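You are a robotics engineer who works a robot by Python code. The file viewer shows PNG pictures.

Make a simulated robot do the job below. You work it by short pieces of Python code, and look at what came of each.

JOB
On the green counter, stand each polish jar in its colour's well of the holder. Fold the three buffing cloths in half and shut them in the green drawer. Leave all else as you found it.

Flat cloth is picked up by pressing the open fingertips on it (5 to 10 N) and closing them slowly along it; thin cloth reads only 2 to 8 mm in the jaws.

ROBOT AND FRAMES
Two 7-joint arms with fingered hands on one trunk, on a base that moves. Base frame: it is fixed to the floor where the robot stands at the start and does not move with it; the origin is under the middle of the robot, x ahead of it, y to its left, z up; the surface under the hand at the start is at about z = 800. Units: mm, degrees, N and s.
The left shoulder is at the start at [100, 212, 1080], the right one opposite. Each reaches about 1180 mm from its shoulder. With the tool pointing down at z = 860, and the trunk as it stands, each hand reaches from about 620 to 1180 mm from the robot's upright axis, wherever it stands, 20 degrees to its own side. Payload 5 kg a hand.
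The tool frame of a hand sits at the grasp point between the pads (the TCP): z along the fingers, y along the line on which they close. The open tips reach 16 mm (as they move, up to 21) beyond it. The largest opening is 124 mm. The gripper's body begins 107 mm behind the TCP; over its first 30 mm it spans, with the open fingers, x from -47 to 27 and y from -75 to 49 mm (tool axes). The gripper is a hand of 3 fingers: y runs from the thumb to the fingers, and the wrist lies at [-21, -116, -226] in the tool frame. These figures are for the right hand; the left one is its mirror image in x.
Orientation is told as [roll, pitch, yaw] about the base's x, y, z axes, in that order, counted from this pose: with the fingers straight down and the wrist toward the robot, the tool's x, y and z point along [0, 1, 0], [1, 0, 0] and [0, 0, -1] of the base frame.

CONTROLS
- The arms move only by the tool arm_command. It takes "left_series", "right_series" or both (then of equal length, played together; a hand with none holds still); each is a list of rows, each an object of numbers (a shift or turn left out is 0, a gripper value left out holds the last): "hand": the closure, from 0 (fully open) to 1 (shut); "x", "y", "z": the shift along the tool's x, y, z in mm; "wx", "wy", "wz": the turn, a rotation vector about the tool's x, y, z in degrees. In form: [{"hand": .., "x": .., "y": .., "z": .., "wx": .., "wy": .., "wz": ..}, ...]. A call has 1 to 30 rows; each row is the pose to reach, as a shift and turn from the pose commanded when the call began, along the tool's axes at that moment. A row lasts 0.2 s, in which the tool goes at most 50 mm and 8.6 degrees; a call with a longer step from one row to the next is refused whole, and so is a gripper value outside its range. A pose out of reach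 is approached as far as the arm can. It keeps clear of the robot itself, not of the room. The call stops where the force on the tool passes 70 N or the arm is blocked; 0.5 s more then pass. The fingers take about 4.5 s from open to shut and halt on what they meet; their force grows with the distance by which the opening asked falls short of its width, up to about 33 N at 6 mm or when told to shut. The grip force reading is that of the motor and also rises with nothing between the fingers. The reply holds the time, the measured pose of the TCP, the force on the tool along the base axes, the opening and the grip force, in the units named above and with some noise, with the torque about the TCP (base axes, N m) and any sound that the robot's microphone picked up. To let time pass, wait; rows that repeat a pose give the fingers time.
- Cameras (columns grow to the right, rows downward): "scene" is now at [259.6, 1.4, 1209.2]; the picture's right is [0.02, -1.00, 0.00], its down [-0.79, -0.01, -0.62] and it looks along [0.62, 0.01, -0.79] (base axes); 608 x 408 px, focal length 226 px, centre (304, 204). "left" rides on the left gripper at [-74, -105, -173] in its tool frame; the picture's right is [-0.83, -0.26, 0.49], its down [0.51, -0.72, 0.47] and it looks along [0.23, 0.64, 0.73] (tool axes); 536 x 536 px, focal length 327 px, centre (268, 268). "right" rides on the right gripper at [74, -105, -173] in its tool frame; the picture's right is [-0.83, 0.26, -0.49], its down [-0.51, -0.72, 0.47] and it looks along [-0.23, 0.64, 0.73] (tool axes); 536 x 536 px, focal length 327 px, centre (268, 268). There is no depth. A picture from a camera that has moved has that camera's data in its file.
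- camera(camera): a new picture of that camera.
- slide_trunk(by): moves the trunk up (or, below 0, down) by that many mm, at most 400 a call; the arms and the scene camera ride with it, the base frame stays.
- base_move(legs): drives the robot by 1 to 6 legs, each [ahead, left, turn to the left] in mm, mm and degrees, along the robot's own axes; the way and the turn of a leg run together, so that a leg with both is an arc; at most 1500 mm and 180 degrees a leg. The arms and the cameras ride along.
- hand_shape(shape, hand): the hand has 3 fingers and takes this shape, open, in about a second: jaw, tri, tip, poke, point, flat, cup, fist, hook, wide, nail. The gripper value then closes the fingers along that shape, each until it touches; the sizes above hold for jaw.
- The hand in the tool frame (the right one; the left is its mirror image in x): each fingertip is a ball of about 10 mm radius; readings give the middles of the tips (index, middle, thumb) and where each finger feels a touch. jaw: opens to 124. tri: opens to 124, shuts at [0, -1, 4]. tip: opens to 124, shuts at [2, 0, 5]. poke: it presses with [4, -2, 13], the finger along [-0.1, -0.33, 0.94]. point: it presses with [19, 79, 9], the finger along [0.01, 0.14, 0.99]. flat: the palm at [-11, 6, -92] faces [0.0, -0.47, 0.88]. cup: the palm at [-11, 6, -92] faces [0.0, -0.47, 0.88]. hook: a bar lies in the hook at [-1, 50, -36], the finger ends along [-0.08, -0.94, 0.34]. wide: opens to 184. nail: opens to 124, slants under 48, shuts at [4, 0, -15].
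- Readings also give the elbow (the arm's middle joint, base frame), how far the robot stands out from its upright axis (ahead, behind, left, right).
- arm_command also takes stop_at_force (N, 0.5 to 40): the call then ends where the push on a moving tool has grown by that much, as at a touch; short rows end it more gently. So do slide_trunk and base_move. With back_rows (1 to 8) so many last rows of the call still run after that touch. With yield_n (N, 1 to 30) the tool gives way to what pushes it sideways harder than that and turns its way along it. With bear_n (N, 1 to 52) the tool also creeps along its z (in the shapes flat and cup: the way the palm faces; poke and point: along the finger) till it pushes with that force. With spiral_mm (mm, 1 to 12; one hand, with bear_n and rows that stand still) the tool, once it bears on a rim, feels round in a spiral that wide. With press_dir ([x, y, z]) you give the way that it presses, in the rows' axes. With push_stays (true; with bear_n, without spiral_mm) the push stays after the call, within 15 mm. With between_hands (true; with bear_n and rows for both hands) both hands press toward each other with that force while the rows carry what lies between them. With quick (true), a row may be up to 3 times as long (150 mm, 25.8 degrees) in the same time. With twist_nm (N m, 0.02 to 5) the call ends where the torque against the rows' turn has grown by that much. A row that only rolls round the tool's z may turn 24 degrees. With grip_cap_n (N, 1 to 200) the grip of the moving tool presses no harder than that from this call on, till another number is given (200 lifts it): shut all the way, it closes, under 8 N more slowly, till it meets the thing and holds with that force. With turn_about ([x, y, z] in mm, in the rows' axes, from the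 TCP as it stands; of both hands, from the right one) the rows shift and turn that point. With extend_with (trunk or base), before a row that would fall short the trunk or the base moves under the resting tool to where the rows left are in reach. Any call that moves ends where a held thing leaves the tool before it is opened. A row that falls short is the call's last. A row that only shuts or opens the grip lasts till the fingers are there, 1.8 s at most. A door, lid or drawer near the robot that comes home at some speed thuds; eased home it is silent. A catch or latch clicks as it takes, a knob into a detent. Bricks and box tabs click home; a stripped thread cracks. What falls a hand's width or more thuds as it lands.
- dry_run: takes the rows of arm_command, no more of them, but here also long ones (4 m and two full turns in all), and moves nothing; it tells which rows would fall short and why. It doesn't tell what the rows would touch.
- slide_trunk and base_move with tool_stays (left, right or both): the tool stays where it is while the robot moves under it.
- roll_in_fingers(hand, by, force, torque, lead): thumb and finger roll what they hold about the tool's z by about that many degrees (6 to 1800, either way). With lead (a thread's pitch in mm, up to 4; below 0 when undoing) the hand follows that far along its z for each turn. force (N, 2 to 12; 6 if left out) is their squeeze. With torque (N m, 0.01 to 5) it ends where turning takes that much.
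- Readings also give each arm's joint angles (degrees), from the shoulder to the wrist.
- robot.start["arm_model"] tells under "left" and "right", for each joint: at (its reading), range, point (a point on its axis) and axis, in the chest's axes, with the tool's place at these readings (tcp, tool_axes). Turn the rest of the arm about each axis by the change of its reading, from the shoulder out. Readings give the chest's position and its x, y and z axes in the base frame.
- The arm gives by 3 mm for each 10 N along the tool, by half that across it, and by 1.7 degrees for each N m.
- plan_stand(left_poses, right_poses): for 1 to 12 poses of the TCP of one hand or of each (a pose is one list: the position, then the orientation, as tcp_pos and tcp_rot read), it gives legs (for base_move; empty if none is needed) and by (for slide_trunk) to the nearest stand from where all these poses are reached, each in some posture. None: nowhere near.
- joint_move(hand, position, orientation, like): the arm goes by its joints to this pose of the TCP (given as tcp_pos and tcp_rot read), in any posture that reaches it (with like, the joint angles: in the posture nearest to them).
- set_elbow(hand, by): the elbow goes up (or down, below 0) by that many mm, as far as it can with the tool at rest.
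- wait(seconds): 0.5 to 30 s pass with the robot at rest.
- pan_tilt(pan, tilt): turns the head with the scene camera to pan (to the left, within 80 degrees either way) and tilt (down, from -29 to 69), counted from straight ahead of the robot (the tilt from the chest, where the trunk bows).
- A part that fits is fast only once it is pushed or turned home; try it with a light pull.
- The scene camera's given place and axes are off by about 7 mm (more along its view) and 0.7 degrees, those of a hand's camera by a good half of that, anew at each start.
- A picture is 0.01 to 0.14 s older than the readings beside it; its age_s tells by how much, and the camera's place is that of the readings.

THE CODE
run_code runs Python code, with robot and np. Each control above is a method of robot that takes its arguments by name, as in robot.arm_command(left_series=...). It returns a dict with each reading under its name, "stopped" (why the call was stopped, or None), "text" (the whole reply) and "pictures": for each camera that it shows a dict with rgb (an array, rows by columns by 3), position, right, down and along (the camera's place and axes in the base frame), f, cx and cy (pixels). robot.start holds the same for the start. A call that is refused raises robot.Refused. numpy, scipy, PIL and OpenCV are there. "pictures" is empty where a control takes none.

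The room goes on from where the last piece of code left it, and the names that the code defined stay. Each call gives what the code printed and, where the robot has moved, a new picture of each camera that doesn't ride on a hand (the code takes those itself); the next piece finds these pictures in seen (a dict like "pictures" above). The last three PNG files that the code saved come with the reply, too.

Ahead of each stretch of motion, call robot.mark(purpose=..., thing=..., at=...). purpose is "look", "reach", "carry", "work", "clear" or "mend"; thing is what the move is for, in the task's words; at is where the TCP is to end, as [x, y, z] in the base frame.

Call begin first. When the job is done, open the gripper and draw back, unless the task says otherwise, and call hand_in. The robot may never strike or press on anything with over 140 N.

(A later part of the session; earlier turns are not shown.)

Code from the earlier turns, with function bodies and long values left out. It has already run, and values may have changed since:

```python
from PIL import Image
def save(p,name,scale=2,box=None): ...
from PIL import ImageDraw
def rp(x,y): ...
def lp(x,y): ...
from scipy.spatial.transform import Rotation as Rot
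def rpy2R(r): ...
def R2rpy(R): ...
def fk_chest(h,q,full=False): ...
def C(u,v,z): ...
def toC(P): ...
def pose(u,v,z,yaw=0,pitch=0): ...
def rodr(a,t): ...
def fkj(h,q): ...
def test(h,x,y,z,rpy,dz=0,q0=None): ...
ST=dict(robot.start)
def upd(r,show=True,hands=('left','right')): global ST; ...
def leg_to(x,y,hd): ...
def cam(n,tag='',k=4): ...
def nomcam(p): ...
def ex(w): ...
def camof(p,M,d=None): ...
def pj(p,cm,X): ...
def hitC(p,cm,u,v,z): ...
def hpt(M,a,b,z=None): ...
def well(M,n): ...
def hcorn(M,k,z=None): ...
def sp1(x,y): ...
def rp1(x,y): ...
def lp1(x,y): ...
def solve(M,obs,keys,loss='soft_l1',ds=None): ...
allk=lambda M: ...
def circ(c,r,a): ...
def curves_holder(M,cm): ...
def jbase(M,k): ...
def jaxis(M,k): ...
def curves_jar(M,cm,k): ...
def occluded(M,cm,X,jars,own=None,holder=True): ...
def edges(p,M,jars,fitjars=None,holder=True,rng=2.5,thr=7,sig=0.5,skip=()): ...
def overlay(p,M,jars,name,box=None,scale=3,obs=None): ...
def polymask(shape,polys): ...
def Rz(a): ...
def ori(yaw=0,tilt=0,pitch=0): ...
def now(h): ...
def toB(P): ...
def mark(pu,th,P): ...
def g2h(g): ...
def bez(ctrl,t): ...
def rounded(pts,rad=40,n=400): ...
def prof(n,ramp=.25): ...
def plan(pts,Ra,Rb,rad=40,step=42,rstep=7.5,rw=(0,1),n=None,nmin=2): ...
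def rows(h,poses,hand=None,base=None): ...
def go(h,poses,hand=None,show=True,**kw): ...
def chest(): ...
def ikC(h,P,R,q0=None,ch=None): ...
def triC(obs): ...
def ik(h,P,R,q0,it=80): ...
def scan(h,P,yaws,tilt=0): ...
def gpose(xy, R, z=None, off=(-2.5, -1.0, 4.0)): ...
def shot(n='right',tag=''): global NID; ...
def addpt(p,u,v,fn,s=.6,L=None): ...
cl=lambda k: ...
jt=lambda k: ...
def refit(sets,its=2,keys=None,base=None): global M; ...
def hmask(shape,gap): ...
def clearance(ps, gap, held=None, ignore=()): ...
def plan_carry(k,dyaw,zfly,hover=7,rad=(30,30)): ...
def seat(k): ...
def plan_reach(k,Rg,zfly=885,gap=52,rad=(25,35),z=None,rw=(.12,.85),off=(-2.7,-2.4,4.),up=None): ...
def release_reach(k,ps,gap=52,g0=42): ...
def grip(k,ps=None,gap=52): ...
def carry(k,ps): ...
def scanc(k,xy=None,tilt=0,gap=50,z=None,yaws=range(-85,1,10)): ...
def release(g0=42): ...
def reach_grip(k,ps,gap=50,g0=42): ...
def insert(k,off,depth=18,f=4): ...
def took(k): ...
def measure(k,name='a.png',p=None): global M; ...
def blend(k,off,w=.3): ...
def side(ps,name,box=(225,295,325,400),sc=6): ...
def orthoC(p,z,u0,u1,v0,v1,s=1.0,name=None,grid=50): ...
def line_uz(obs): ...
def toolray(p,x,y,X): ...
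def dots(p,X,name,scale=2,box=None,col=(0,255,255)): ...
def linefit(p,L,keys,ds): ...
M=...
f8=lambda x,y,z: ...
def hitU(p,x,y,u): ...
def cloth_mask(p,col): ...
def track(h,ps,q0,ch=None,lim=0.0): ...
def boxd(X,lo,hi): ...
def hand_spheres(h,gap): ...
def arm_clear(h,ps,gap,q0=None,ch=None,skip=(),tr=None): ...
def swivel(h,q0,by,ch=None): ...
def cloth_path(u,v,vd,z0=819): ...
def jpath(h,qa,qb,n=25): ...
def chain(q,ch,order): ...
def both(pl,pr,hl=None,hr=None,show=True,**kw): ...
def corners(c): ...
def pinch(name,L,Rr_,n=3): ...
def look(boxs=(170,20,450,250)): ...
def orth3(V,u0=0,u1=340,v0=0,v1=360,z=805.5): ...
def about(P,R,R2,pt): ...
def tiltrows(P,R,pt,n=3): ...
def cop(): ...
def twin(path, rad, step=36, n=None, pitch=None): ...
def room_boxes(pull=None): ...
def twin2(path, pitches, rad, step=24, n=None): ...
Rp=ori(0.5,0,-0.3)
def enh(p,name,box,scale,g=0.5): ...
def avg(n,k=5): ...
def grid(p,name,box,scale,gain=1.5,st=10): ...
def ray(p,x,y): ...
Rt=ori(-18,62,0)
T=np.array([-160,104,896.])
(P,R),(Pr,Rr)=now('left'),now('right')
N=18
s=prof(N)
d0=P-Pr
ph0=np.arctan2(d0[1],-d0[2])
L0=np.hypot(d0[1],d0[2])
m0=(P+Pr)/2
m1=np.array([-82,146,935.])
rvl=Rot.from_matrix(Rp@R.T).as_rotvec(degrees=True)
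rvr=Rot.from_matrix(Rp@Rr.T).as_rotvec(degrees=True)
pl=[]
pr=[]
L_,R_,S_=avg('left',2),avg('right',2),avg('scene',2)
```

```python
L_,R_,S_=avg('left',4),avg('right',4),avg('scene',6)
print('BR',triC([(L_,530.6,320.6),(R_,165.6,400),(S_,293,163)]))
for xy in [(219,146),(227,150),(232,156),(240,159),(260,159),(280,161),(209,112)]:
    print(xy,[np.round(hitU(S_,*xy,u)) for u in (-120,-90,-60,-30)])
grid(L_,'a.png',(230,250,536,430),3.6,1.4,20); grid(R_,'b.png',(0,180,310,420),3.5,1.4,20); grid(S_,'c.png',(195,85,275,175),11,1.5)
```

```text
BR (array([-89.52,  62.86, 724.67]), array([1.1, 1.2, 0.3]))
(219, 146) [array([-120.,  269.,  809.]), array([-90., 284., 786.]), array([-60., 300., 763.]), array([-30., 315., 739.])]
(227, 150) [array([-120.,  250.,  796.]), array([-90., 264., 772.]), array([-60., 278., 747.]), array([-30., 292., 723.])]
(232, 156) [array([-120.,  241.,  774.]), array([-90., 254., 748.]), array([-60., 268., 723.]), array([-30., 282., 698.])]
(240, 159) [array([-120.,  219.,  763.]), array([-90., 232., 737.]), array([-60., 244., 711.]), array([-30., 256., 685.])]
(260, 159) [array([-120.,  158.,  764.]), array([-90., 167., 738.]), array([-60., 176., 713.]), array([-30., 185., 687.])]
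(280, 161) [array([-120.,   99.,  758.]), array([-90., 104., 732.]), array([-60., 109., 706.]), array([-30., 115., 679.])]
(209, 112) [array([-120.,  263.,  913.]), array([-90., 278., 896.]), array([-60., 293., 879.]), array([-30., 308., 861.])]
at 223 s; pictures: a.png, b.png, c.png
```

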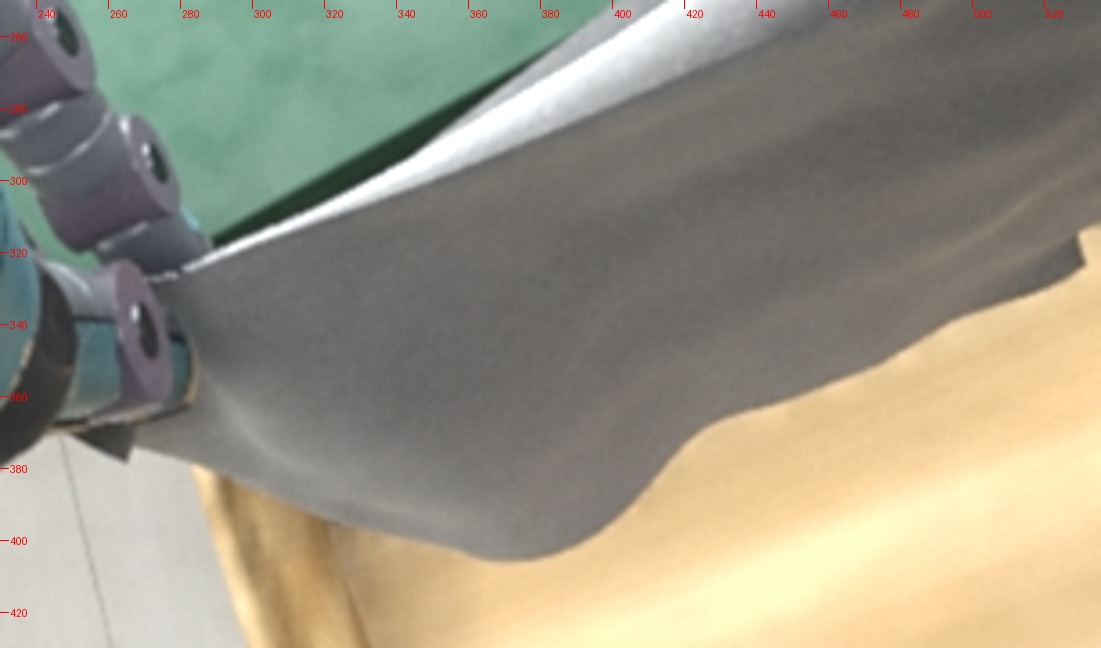

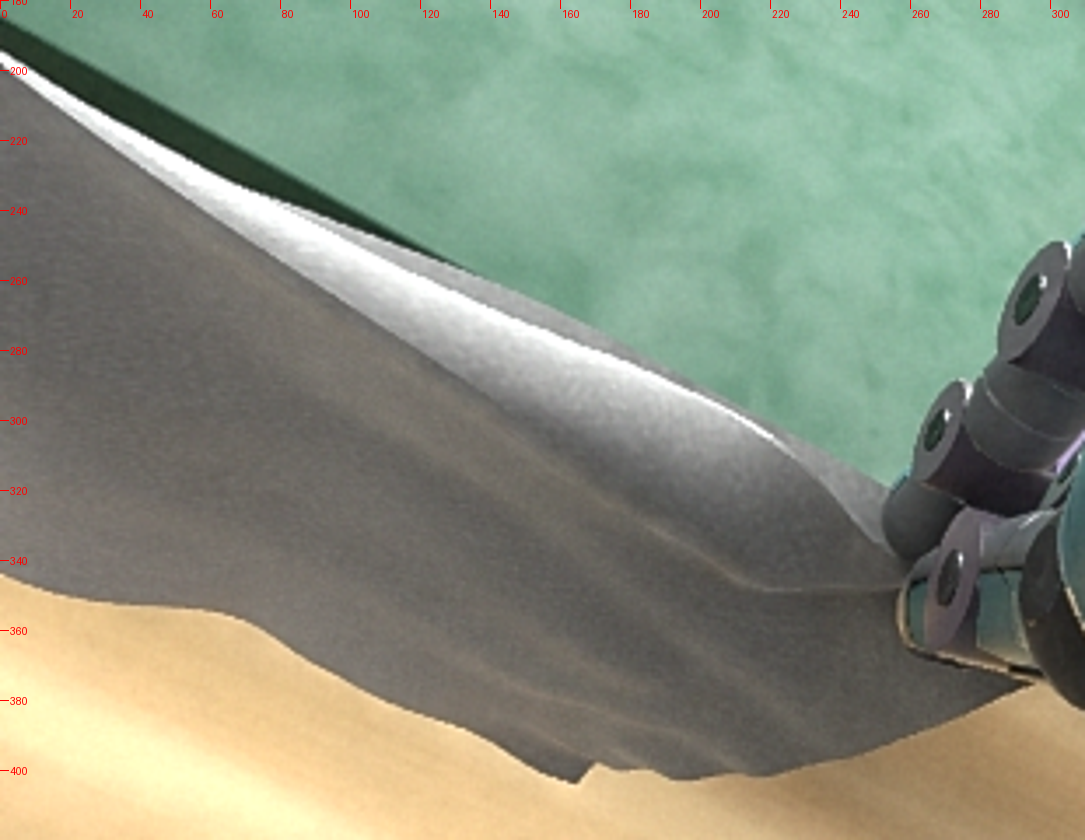

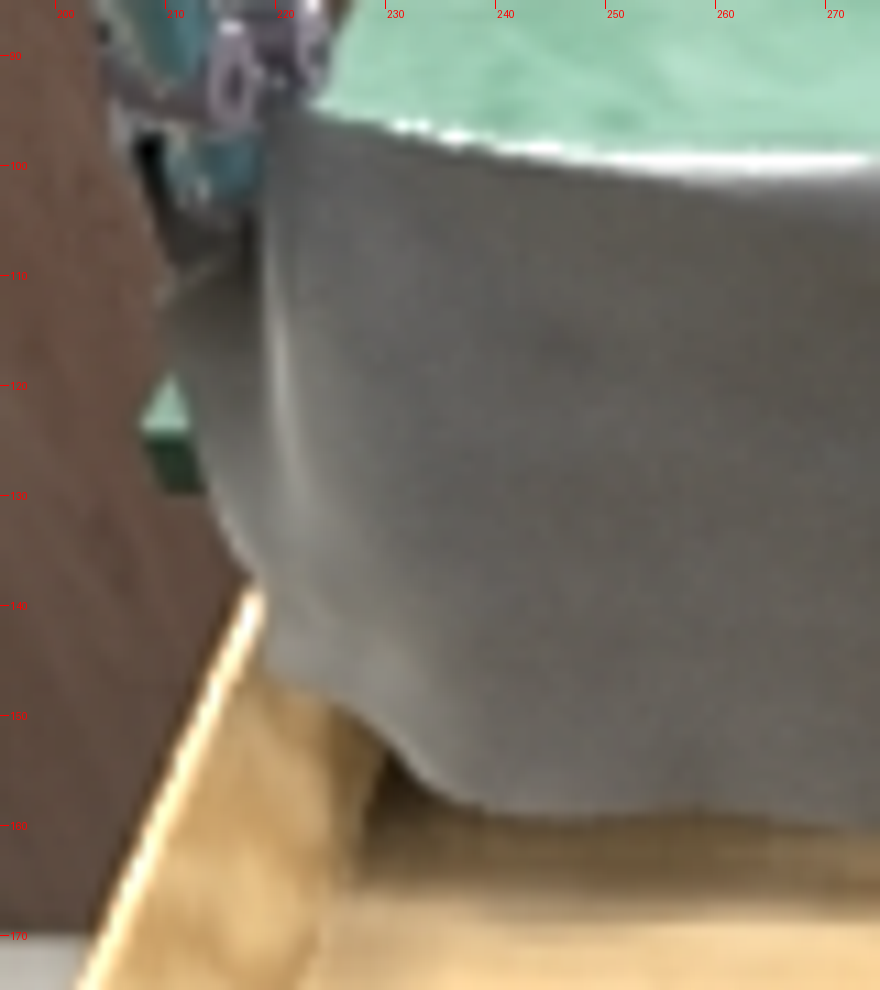

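```python
class Strip:
    def __init__(s,Lg=18,L=250,N=50,mu=.25,mu2=.8,top=150):
        s.N=N; s.l=L/N; s.B=Lg**3; s.mu=np.where(np.arange(N+1)*s.l>top,mu2,mu); s.z0=np.where(np.arange(N+1)*s.l>top,3.,0.); s.w=np.full(N+1,s.l); s.w[[0,-1]]/=2
        s.Tm=np.tril(np.ones((N+1,N)),-1); D=np.diff(np.eye(N),axis=0); s.K=s.B/s.l*D.T@D; s.fn=np.zeros(N+1)
    def pos(s,q): return q[:2]+s.l*np.c_[s.Tm@np.cos(q[2:]),s.Tm@np.sin(q[2:])]
    def step(s,pins,visc=.02,it=25):
        X0=s.pos(s.q); kc=60.; q=s.q.copy()
        def E(q,fn,full=False):
            X=s.pos(q); d=X-X0; pen=np.minimum(X[:,1]-s.z0,0); r=np.sqrt(d[:,0]**2+.02**2)
            e=.5*q[2:]@s.K@q[2:]+s.w@X[:,1]+.5*kc*pen@pen+(s.mu*fn)@r+.5*visc*s.w@(d**2).sum(1)
            G=visc*s.w[:,None]*d; G[:,1]+=s.w+kc*pen; G[:,0]+=s.mu*fn*d[:,0]/r; H=np.c_[visc*s.w+s.mu*fn/r,visc*s.w+kc*(pen<0)]
            for i,p in pins.items(): e+=.5*300*((X[i]-p)**2).sum(); G[i]+=300*(X[i]-p); H[i]+=300
            if not full: return e
            Jx=np.c_[np.ones(s.N+1),np.zeros(s.N+1),-s.l*s.Tm*np.sin(q[2:])]; Jz=np.c_[np.zeros(s.N+1),np.ones(s.N+1),s.l*s.Tm*np.cos(q[2:])]
            g=Jx.T@G[:,0]+Jz.T@G[:,1]; g[2:]+=s.K@q[2:]; A=Jx.T@(H[:,:1]*Jx)+Jz.T@(H[:,1:]*Jz); A[2:,2:]+=s.K
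            return e,g,A,-kc*pen
        fn=s.fn
        for k in range(it):
            e,g,A,f=E(q,fn,True); dq=-np.linalg.solve(A+1e-3*np.eye(len(q)),g); t=1
            while t>1e-3 and E(q+t*dq,fn)>e: t/=2
            q=q+t*dq
            if k%5==4: fn=.5*fn+.5*np.minimum(E(q,fn,True)[3],120)
        s.q=q; s.fn=fn; return s.pos(q)
def simlay(path,sg,pleat,Lg,mu=.25,rel=True,sub=2.):
    # path: (u,h,pitch) of the pinch point; sg: cloth coordinate at the thumb; pleat: cloth between thumb and fingers
    S=Strip(Lg,mu=mu,top=140); i=int(round(sg/S.l)); j=min(S.N-1,i+int(round(pleat/S.l))); c=(i+j)//2
    th=np.full(S.N,np.pi/2); th[c:]=-np.pi/2; th[c-1]=np.pi/4+.5; th[c]=-np.pi/4-.5
    S.q=np.r_[0,0,th]; X=S.pos(S.q); S.q[:2]=np.array(path[0][:2])-X[i]
    def pins(u,h,p):
        a=np.radians(p); f=np.array([np.sin(a),-np.cos(a)]); n=np.array([np.cos(a),np.sin(a)]); o=np.array([u,h])
        return {i:o-2*n,i-1:o-3*n+f*4.9,j:o+2*n,j+1:o+3*n+f*4.9}
    for _ in range(25): X=S.step(pins(*path[0]),visc=.005,it=10)
    out=[X]
    for a,b in zip(path[:-1],path[1:]):
        a=np.array(a,float);b=np.array(b,float); n=max(2,int(np.linalg.norm((b-a)[:2])/sub))
        for t in np.linspace(0,1,n+1)[1:]: X=S.step(pins(*(a+(b-a)*t)),it=10)
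        for _ in range(4): X=S.step(pins(*b),it=10)
        out.append(X)
    if rel:
        for _ in range(40): X=S.step({},visc=.15,it=10)
        out.append(X)
    return out
def drawsim(outs,name='a.png',sc=2.2,H=130):
    I=Image.new('RGB',(int(300*sc)*2,int(H*sc)*((len(outs)+1)//2)),'white'); d=ImageDraw.Draw(I); cols=['gray','blue','green','orange','purple','brown','cyan','magenta']
    for k,(t,o) in enumerate(outs):
        ox=(k%2)*300*sc; oy=(k//2+1)*H*sc-12
        for u in range(-300,0,25): d.line([(ox+(u+300)*sc,oy),(ox+(u+300)*sc,oy+4)],fill='black'); d.text((ox+(u+300)*sc,oy+2),str(u),fill='black')
        for m,X in enumerate(o): d.line([(ox+(x+300)*sc,oy-min(z,H-12)*sc) for x,z in X],fill='red' if m==len(o)-1 else cols[m%8],width=2 if m==len(o)-1 else 1)
        d.text((ox+5,oy-H*sc+16),t+' bottom '+str([round(X[0,0]) for X in o])+' top '+str([round(X[-1,0]) for X in o[-3:]]),fill='black')
    I.save(name)
import time; t0=time.time(); outs=[]
for Lg in (13,19,26):
    outs.append((f'R Lg{Lg}',simlay([(-80,235,0),(-100,200,0),(-212,100,0),(-180,92,8),(-150,65,15),(-128,16,15)],200,35,Lg)))
    outs.append((f'L Lg{Lg}',simlay([(-80,199,0),(-100,164,0),(-212,64,0),(-175,62,8),(-135,48,15),(-145,16,15)],170,45,Lg)))
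drawsim(outs); print(time.time()-t0)
```

```text
3.507596731185913
at 223 s; pictures: a.png
```

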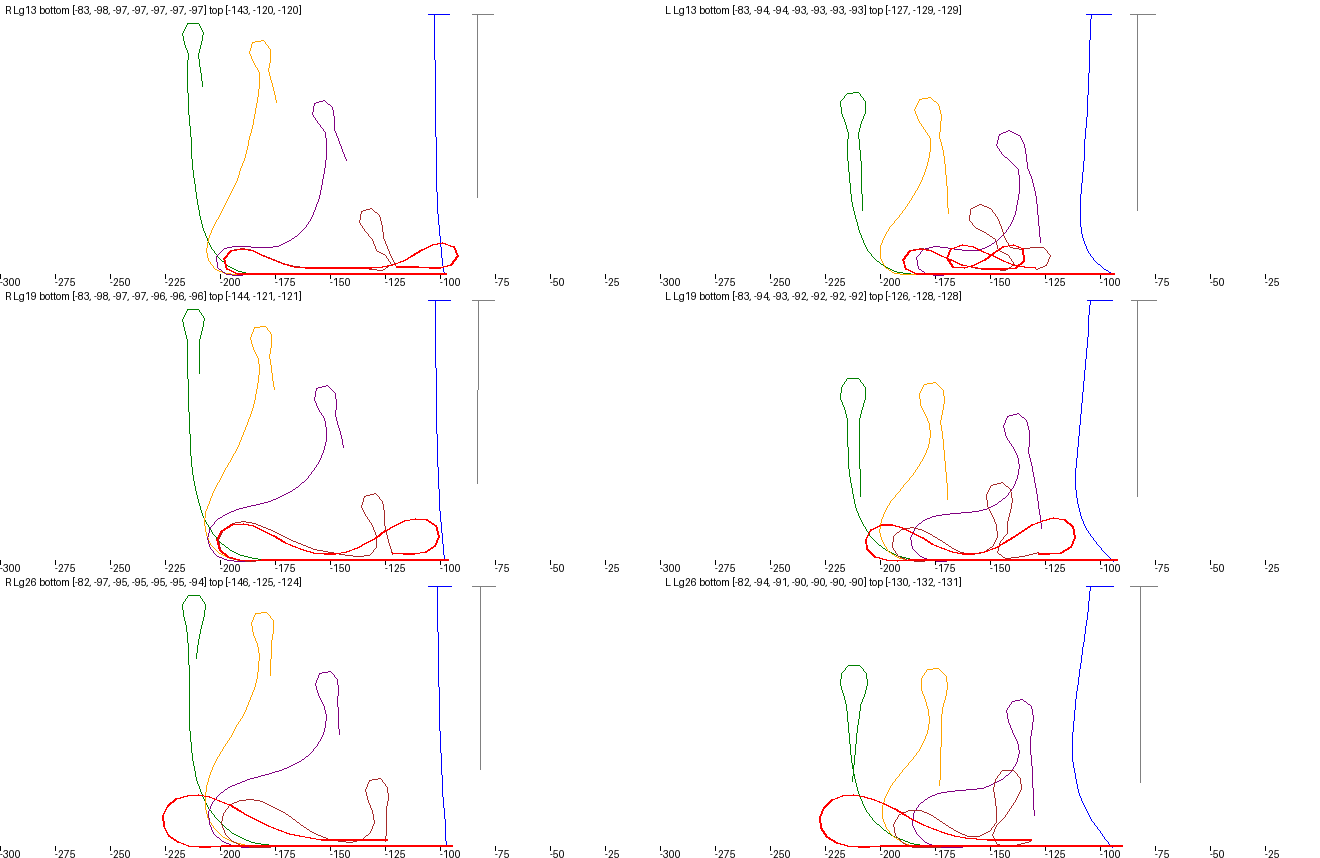

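```python
(P,R),(Pr,Rr)=now('left'),now('right')
N=20
pr=plan([Pr,np.array([0,45,975.]),np.array([120,45,935.]),np.array([243,45,850.])],Rr,Rp,rad=80,n=N)
pl=plan([P,np.array([-5,243,945.]),np.array([100,243,912.]),np.array([208,243,848.])],R,Rp,rad=80,n=N)
print([round(np.linalg.norm(a[0]-b[0]),1) for a,b in zip(pl,pr)])
print(arm_clear('left',pl,0,skip=('floor',)),arm_clear('right',pr,0,skip=('floor',)))
print(robot.dry_run(left_series=rows('left',pl),right_series=rows('right',pr))['text'])
```

```text
[np.float64(201.4), np.float64(201.1), np.float64(200.8), np.float64(200.6), np.float64(200.4), np.float64(200.4), np.float64(200.4), np.float64(200.3), np.float64(200.3), np.float64(200.3), np.float64(200.3), np.float64(200.4), np.float64(200.4), np.float64(200.5), np.float64(200.5), np.float64(200.6), np.float64(200.8), np.float64(200.9), np.float64(201.0), np.float64(201.1)]
{'hand': (np.float64(28.4), 'hand0-slab row19'), 'arm': (np.float64(125.9), 'arm0-panel row13'), 'margin': 16, 'err': 0, 'el': array([-342.,  308., 1003.]), 'q': array([113.,  14., -41.,  35.,  38., -66.,  10.])} {'hand': (np.float64(19.2), 'hand6-holder row19'), 'arm': (np.float64(186.5), 'arm5-slab row18'), 'margin': 6, 'err': 109, 'el': array([-342.,  -72., 1074.]), 'q': array([ 125.,  -12.,  -95.,   13.,  -97.,   53., -160.])}
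right hand would fall short: row 17, 18, 19, 20 (row 17: the arm is stretched; short by 17.0 mm and 0.0 degrees; no clear posture reaches the last pose from here; it does with the base 100.0 mm ahead and 0.0 to the left and the trunk moved by -150.0; with extend_with the robot looks for a place from which the rows are in reach)
left fingertips at the last pose, as now bent (base frame): [[723.0, 191.0, 843.0], [726.0, 220.0, 844.0], [711.0, 206.0, 845.0]]
right fingertips at the last pose, as now bent (base frame): [[692.0, 11.0, 844.0], [681.0, -14.0, 845.0], [676.0, 5.0, 845.0]]
at 223 s; pictures: scene
```

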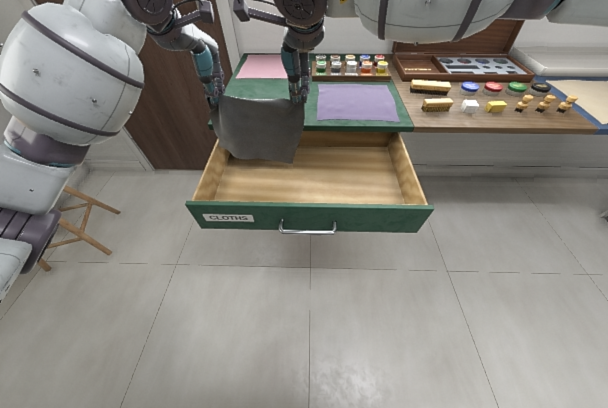

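```python
for pt,ue in ((12,230),(18,230),(24,235)):
    Rq=ori(0.5,0,pt)
    pr=plan([Pr,np.array([0,45,975.]),np.array([120,45,930.]),np.array([ue,45,845.])],Rr,Rq,rad=80,n=N,rw=(.3,1))
    pl=plan([P,np.array([-5,243,945.]),np.array([100,243,908.]),np.array([ue-35,243,843.])],R,Rq,rad=80,n=N,rw=(.3,1))
    print(pt,ue,arm_clear('left',pl,0,skip=('floor',)),arm_clear('right',pr,0,skip=('floor',)))
    print(robot.dry_run(left_series=rows('left',pl),right_series=rows('right',pr))['text'][:200])
```

```text
12 230 {'hand': (np.float64(23.3), 'hand2-slab row19'), 'arm': (np.float64(93.5), 'arm1-panel row19'), 'margin': 16, 'err': 0, 'el': array([-380.,  369.,  927.]), 'q': array([102.,  22., -40.,  57.,  31., -61.,  20.])} {'hand': (np.float64(25.3), 'hand2-slab row19'), 'arm': (np.float64(175.3), 'arm5-slab row19'), 'margin': 24, 'err': 0, 'el': array([-322., -181., 1076.]), 'q': array([ 126.,    1.,  -98.,   33., -117.,   46., -133.])}
every row is in reach
left fingertips at the last pose, as now bent (base frame): [[711.0, 195.0, 839.0], [714.0, 224.0, 839.0], [699.0, 210.0, 838.0]]
right fingertips at the last pose, as now bent (
18 230 {'hand': (np.float64(22.2), 'hand2-slab row19'), 'arm': (np.float64(78.8), 'arm1-panel row19'), 'margin': 16, 'err': 0, 'el': array([-395.,  384.,  905.]), 'q': array([ 99.,  23., -39.,  63.,  28., -57.,  23.])} {'hand': (np.float64(24.2), 'hand2-slab row19'), 'arm': (np.float64(166.0), 'arm5-slab row19'), 'margin': 28, 'err': 0, 'el': array([-321., -213., 1077.]), 'q': array([ 126.,    5., -101.,   42., -127.,   43., -121.])}
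every row is in reach
left fingertips at the last pose, as now bent (base frame): [[712.0, 195.0, 840.0], [715.0, 224.0, 839.0], [700.0, 210.0, 837.0]]
right fingertips at the last pose, as now bent (
24 235 {'hand': (np.float64(21.3), 'hand2-slab row19'), 'arm': (np.float64(67.9), 'arm1-panel row19'), 'margin': 16, 'err': 0, 'el': array([-406.,  391.,  888.]), 'q': array([ 96.,  24., -39.,  66.,  23., -51.,  26.])} {'hand': (np.float64(23.3), 'hand2-slab row19'), 'arm': (np.float64(147.3), 'arm7-slab row19'), 'margin': 26, 'err': 0, 'el': array([-321., -228., 1073.]), 'q': array([ 126.,    7., -103.,   46., -138.,   41., -110.])}
every row is in reach
left fingertips at the last pose, as now bent (base frame): [[717.0, 193.0, 841.0], [720.0, 222.0, 840.0], [705.0, 208.0, 837.0]]
right fingertips at the last pose, as now bent (
at 223 s; pictures: scene
```

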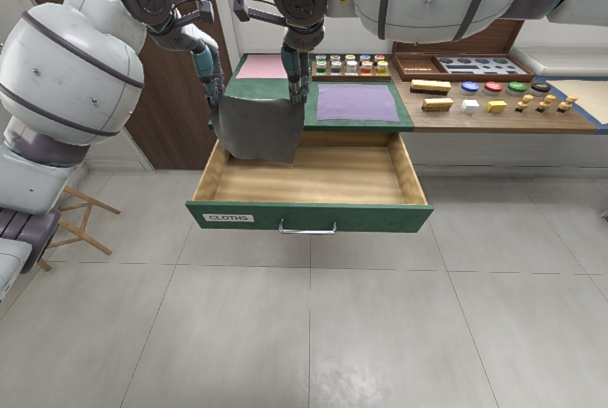

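```python
Rq=ori(0.5,0,18)
pr=plan([Pr,np.array([0,45,975.]),np.array([120,45,930.]),np.array([238,45,847.])],Rr,Rq,rad=80,n=N,rw=(.3,1))
pl=plan([P,np.array([-5,243,945.]),np.array([100,243,908.]),np.array([203,243,852.])],R,Rq,rad=80,n=N,rw=(.3,1))
mark('mend','grey buffing cloth',np.array([220,144,850.]))
r=both(pl,pr)
V=(avg('left',2),avg('right',2)); S_=avg('scene',2); orth3(V,-20,340,-20,340); save(S_,'c.png',4,(170,0,450,230))
```

```text
t 227.2 stopped: None
  left C [204.  241.8 852.8] rot [-0.1, -17.9, -18.5] F [-0.8, -3.2, -0.4] gap 0.0 gf 33.3 q [100.1, 22.1, -38.2, 60.2, 27.9, -56.8, 21.6]
  right C [237.1  43.7 846.4] rot [-0.1, -17.7, -18.4] F [0.3, 2.2, 0.5] gap 0.0 gf 33.3 q [125.4, 3.3, -99.9, 38.3, -125.9, 42.8, -123.7]
  extra {"left joints allow a turn about the tool's z of": [60.0, -90.0], "right joints allow a turn about the tool's z of": [30.0, -20.0]}
at 227 s; pictures: scene, b.png, a.png, c.png
```

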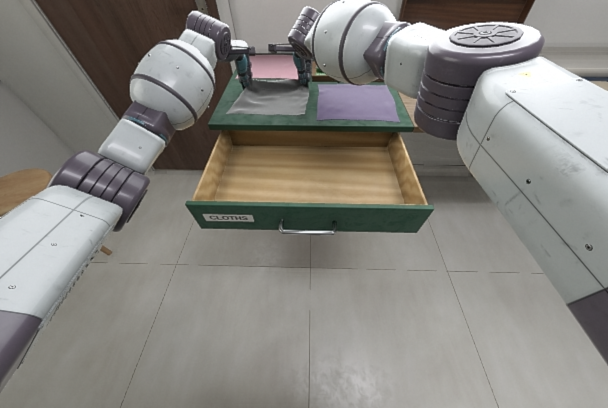

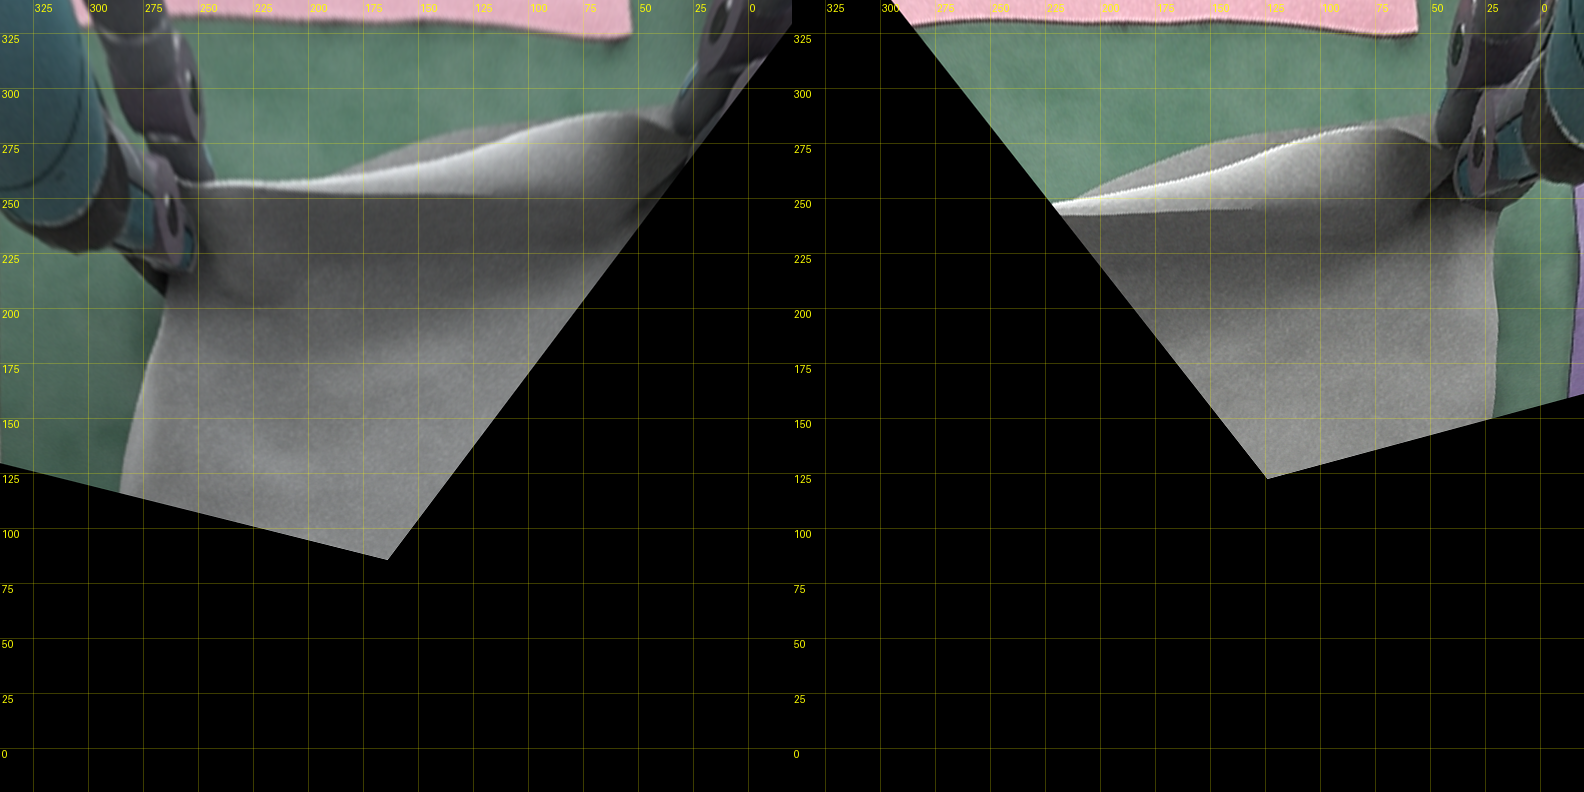

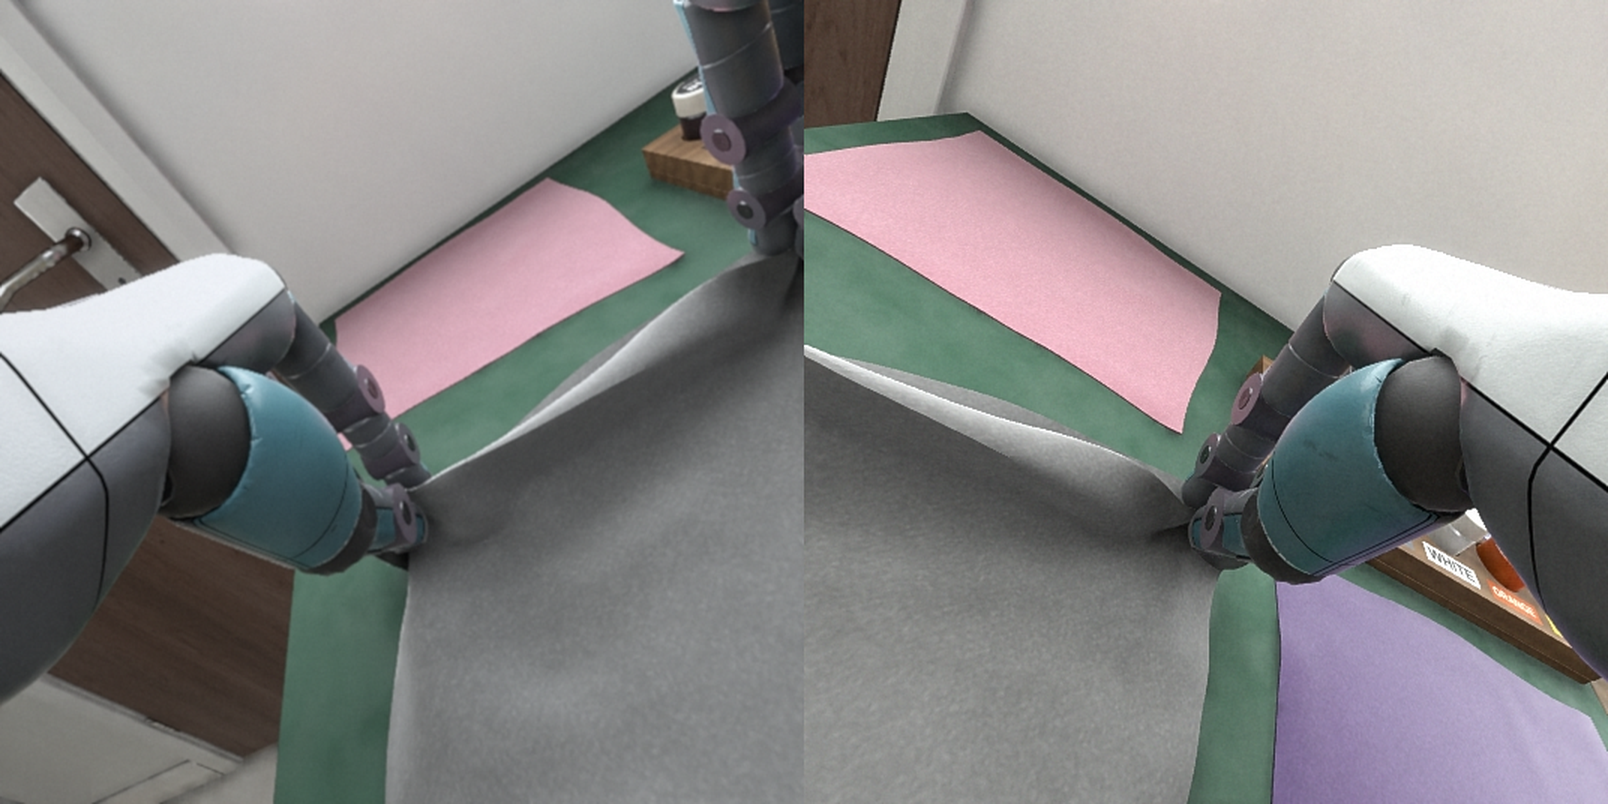

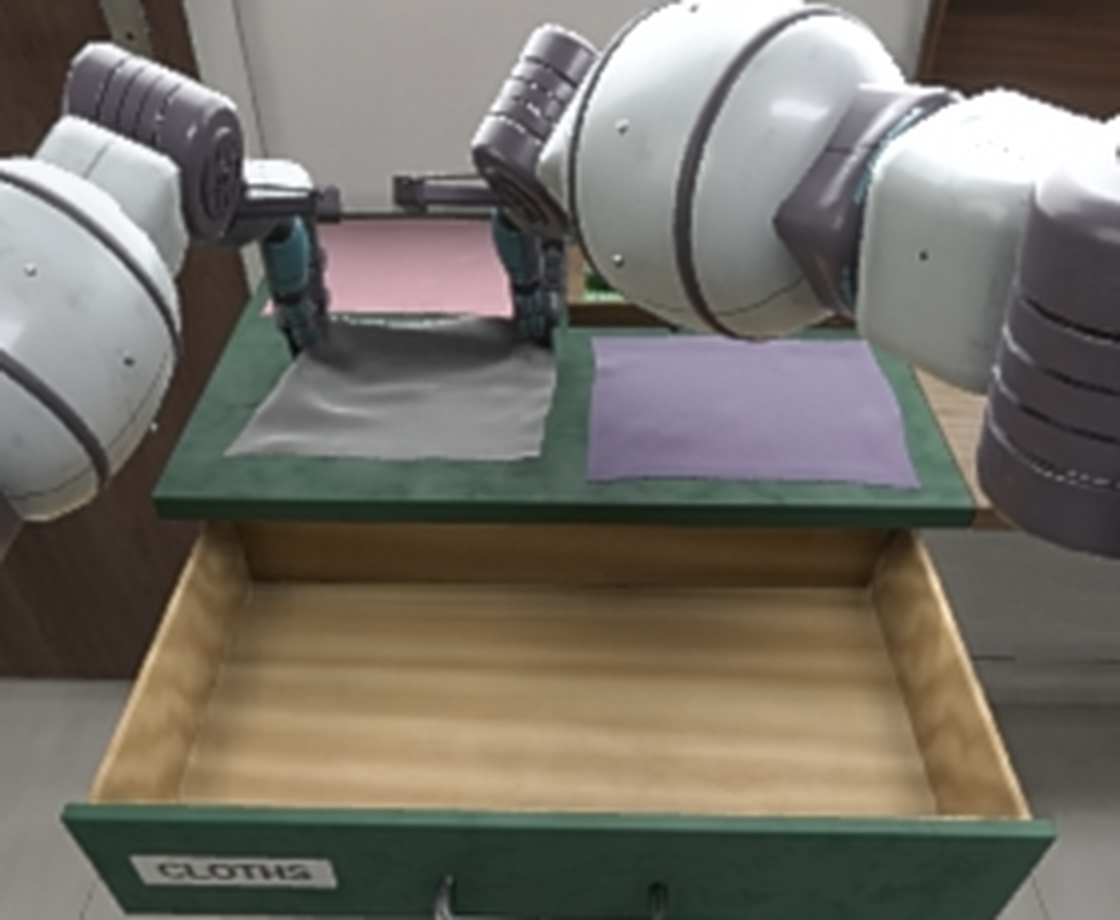

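```python
grid(S_,'c.png',(215,75,400,130),6,1.3)
cl=[hitC(S_,camof(S_,M),x,y,806) for x,y in [(226.3,113.8),(240,113.8),(290,115),(305,114.2),(316.7,119.8),(399.3,121.5)]]
print(np.round(cl))
(P,R),(Pr,Rr)=now('left'),now('right')
TL=np.array([88,260,842.]); TR=np.array([86,50,840.]); n=11
pl=[(P,R)]*3+plan([P,P+[-15,2,32],TL+[30,0,25],TL],R,Rp,rad=40,n=n)
pr=[(Pr,Rr)]*3+plan([Pr,Pr+[-15,0,36],TR+[30,0,27],TR],Rr,Rp,rad=40,n=n)
mark('mend','grey buffing cloth',(TL+TR)/2)
r=both(pl,pr,g2h(27),g2h(27))
print(ST['left_fingertips'],ST['right_fingertips'])
V=(avg('left',2),avg('right',2)); S_=avg('scene',2); orth3(V,-20,340,-20,340); save(S_,'c.png',4,(170,0,450,230))
```

```text
[[  56.  294.  806.]
 [  58.  247.  806.]
 [  55.   79.  806.]
 [  62.   29.  806.]
 [  29.  -10.  806.]
 [  28. -275.  806.]]
t 231.2 stopped: None
  left C [ 87.5 261.9 841.1] rot [-0.2, 0.0, -18.0] F [-0.2, -0.2, -0.2] gap 25.5 gf 0.0 q [97.1, 28.6, -37.4, 73.7, 37.0, -80.3, 22.9]
  right C [ 86.7  50.  839.4] rot [-0.4, 0.0, -18.2] F [0.1, -0.7, 0.4] gap 29.0 gf 0.0 q [129.5, 14.5, -99.3, 66.3, -115.6, 62.6, -119.4]
  extra {"left joints allow a turn about the tool's z of": [80.0, -70.0], "right joints allow a turn about the tool's z of": [70.0, -30.0]}
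[[-9.4, 23.2, 5.2], [15.5, 23.2, 5.4], [-0.5, -23.8, 3.6]] [[9.3, 23.4, 4.7], [-16.3, 22.3, 5.4], [0.3, -25.0, 2.0]]
at 231 s; pictures: scene, b.png, a.png, c.png
```

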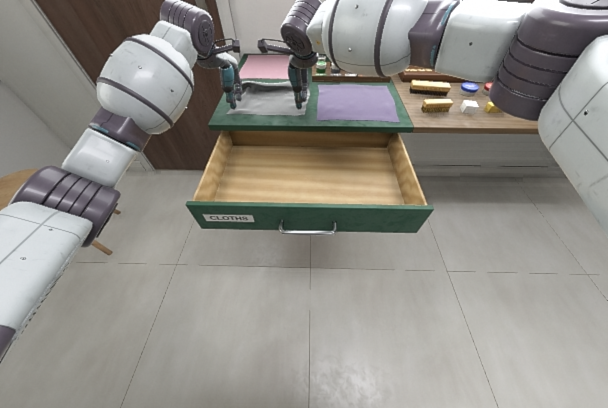

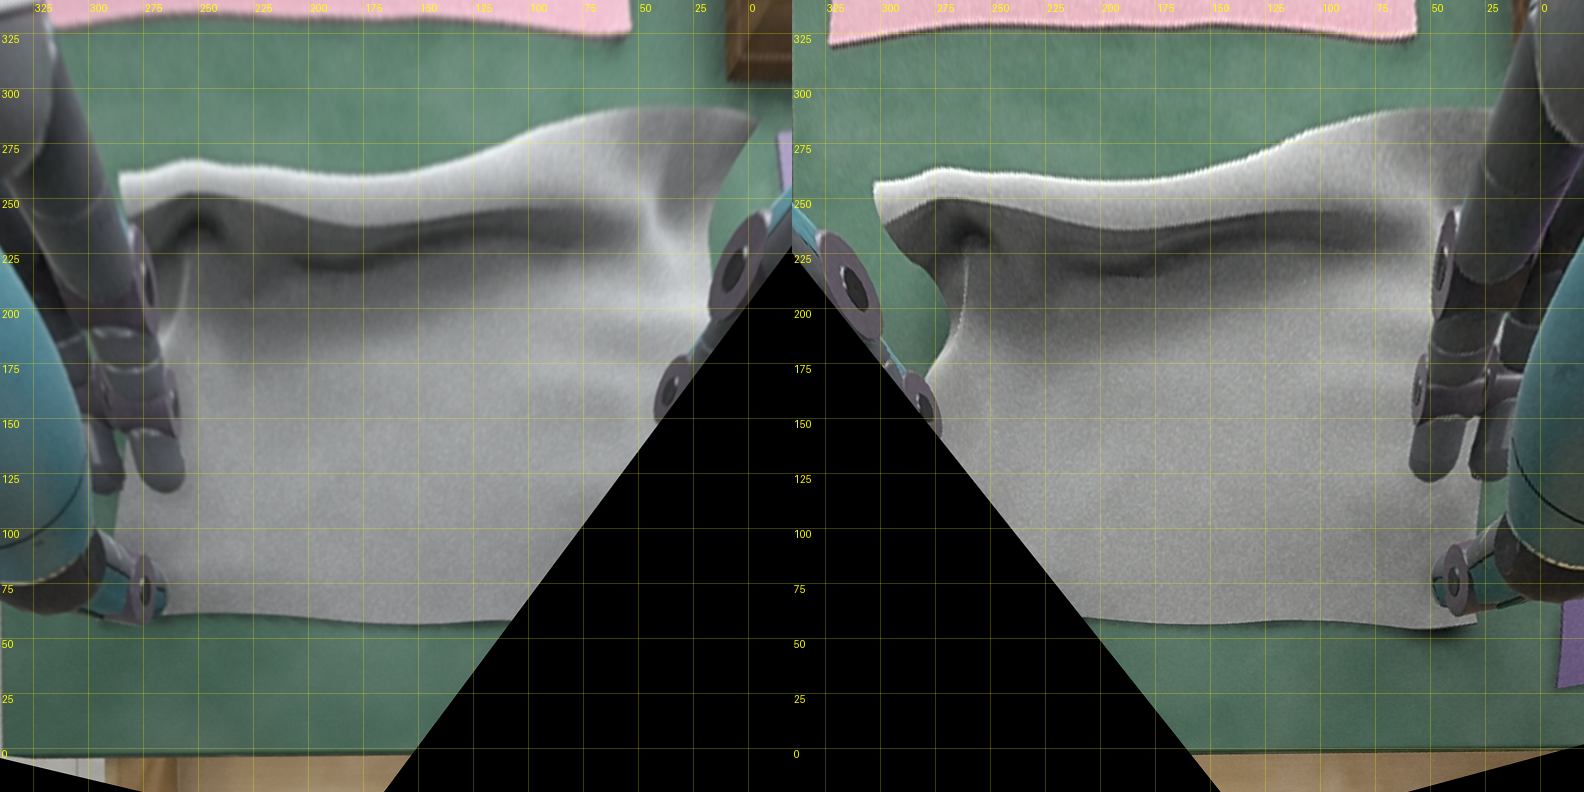

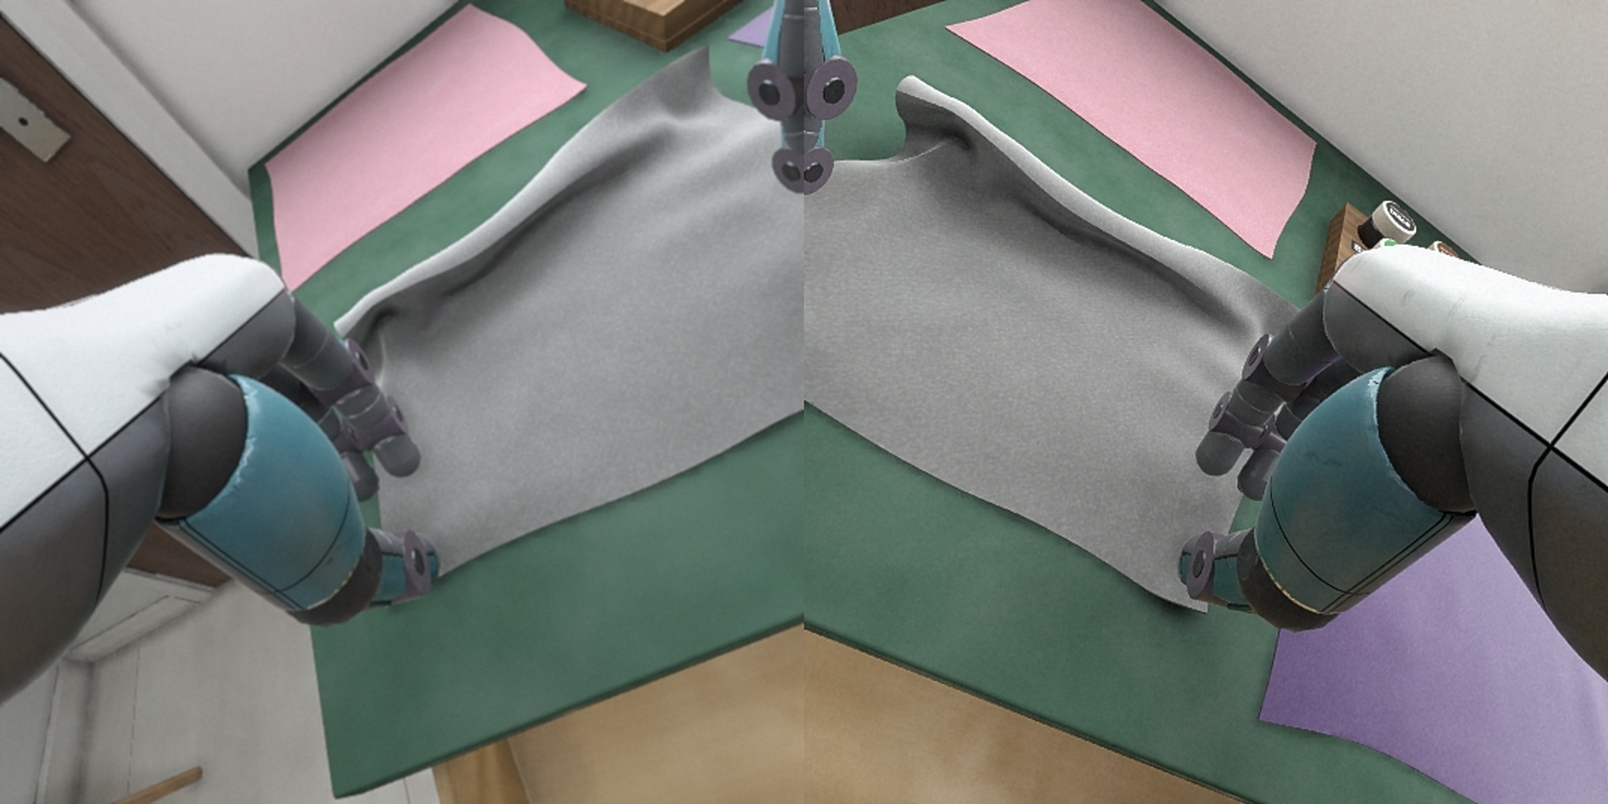

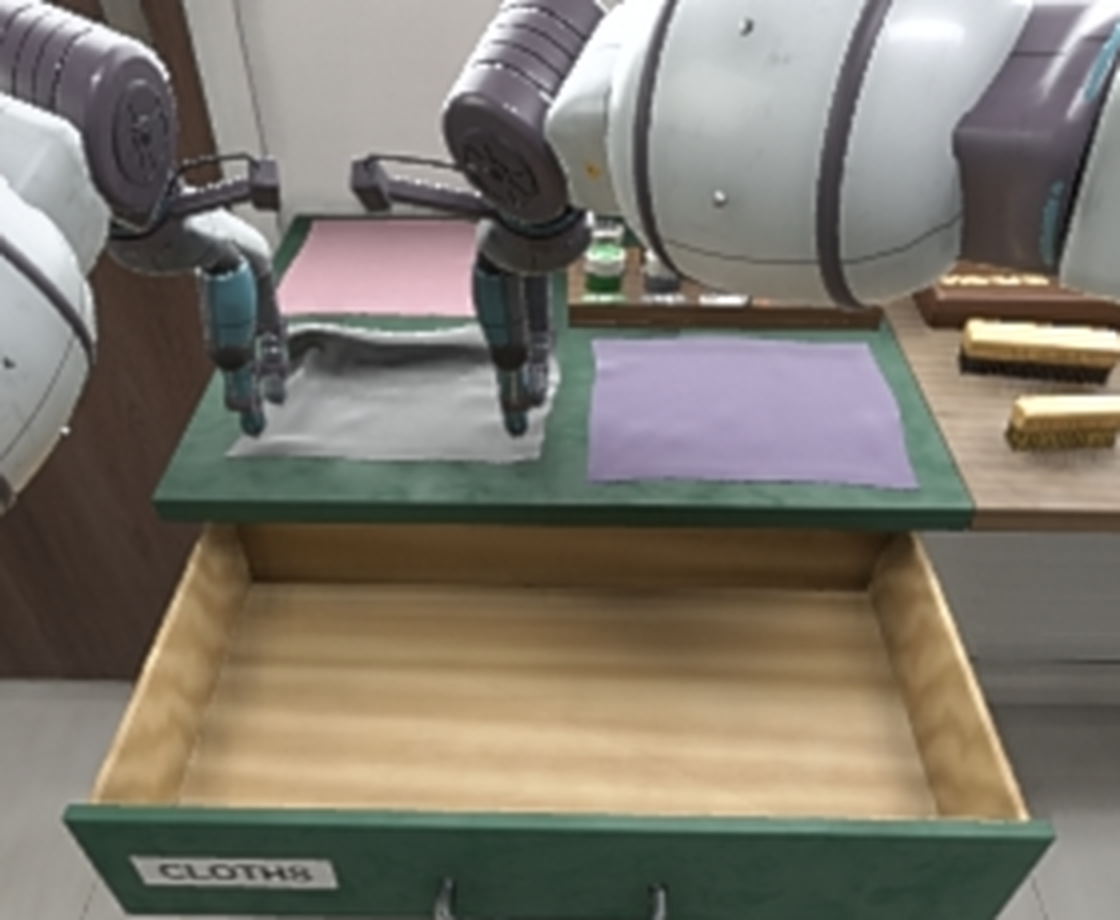

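```python
(P,R),(Pr,Rr)=now('left'),now('right')
TL=np.array([91.5,259,827.]); TR=np.array([84,57,824.5])
mark('reach','grey buffing cloth',(TL+TR)/2)
r=both(plan([P,TL],R,Rp,n=2),plan([Pr,TR],Rr,Rp,n=2))
rr=[{}]*6+[{'hand':1.0}]*3
r=upd(robot.arm_command(left_series=rr,right_series=rr,bear_n=6))
print(ST['left_fingertips'],ST['right_fingertips'])
V=(avg('left',2),avg('right',2)); S_=avg('scene',2); orth3(V,-20,340,-20,340)
```

```text
t 232.0 stopped: None
  left C [ 91.6 258.4 827.1] rot [0.3, 0.5, -18.5] F [-0.5, -0.3, 0.2] gap 25.5 gf 0.0 q [97.0, 27.8, -37.9, 72.1, 36.7, -79.4, 22.1]
  right C [ 83.6  57.2 825.4] rot [0.1, 0.6, -18.7] F [0.2, -0.6, 0.3] gap 29.0 gf 0.0 q [128.6, 13.9, -99.4, 66.0, -115.8, 62.3, -118.3]
  extra {"left joints allow a turn about the tool's z of": [80.0, -60.0], "right joints allow a turn about the tool's z of": [70.0, -30.0]}
t 236.0 stopped: None
  left C [ 90.8 258.5 819.3] rot [0.2, 0.3, -18.5] F [-1.3, 1.1, 5.6] gap 2.4 gf 32.6 q [96.2, 27.8, -37.8, 72.2, 36.4, -78.6, 22.1]
  right C [ 82.7  57.5 819.2] rot [0.2, 0.4, -18.6] F [-0.7, 0.6, 4.7] gap 2.8 gf 32.6 q [128.1, 13.9, -99.6, 66.0, -116.4, 61.8, -117.9]
  extra {'left_mean force': [0.16, 0.01, 4.33], 'right_mean force': [1.34, -0.58, 4.86], "left joints allow a turn about the tool's z of": [80.0, -60.0], "right joints allow a turn about the tool's z of": [70.0, -30.0]}
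[[-7.9, 12.3, 2.7], [14.8, 5.8, 2.6], [1.1, 3.7, -0.2]] [[8.0, 13.0, 3.1], [-14.8, 12.6, 0.8], [-2.4, 4.5, -0.1]]
at 236 s; pictures: scene, b.png, a.png
```

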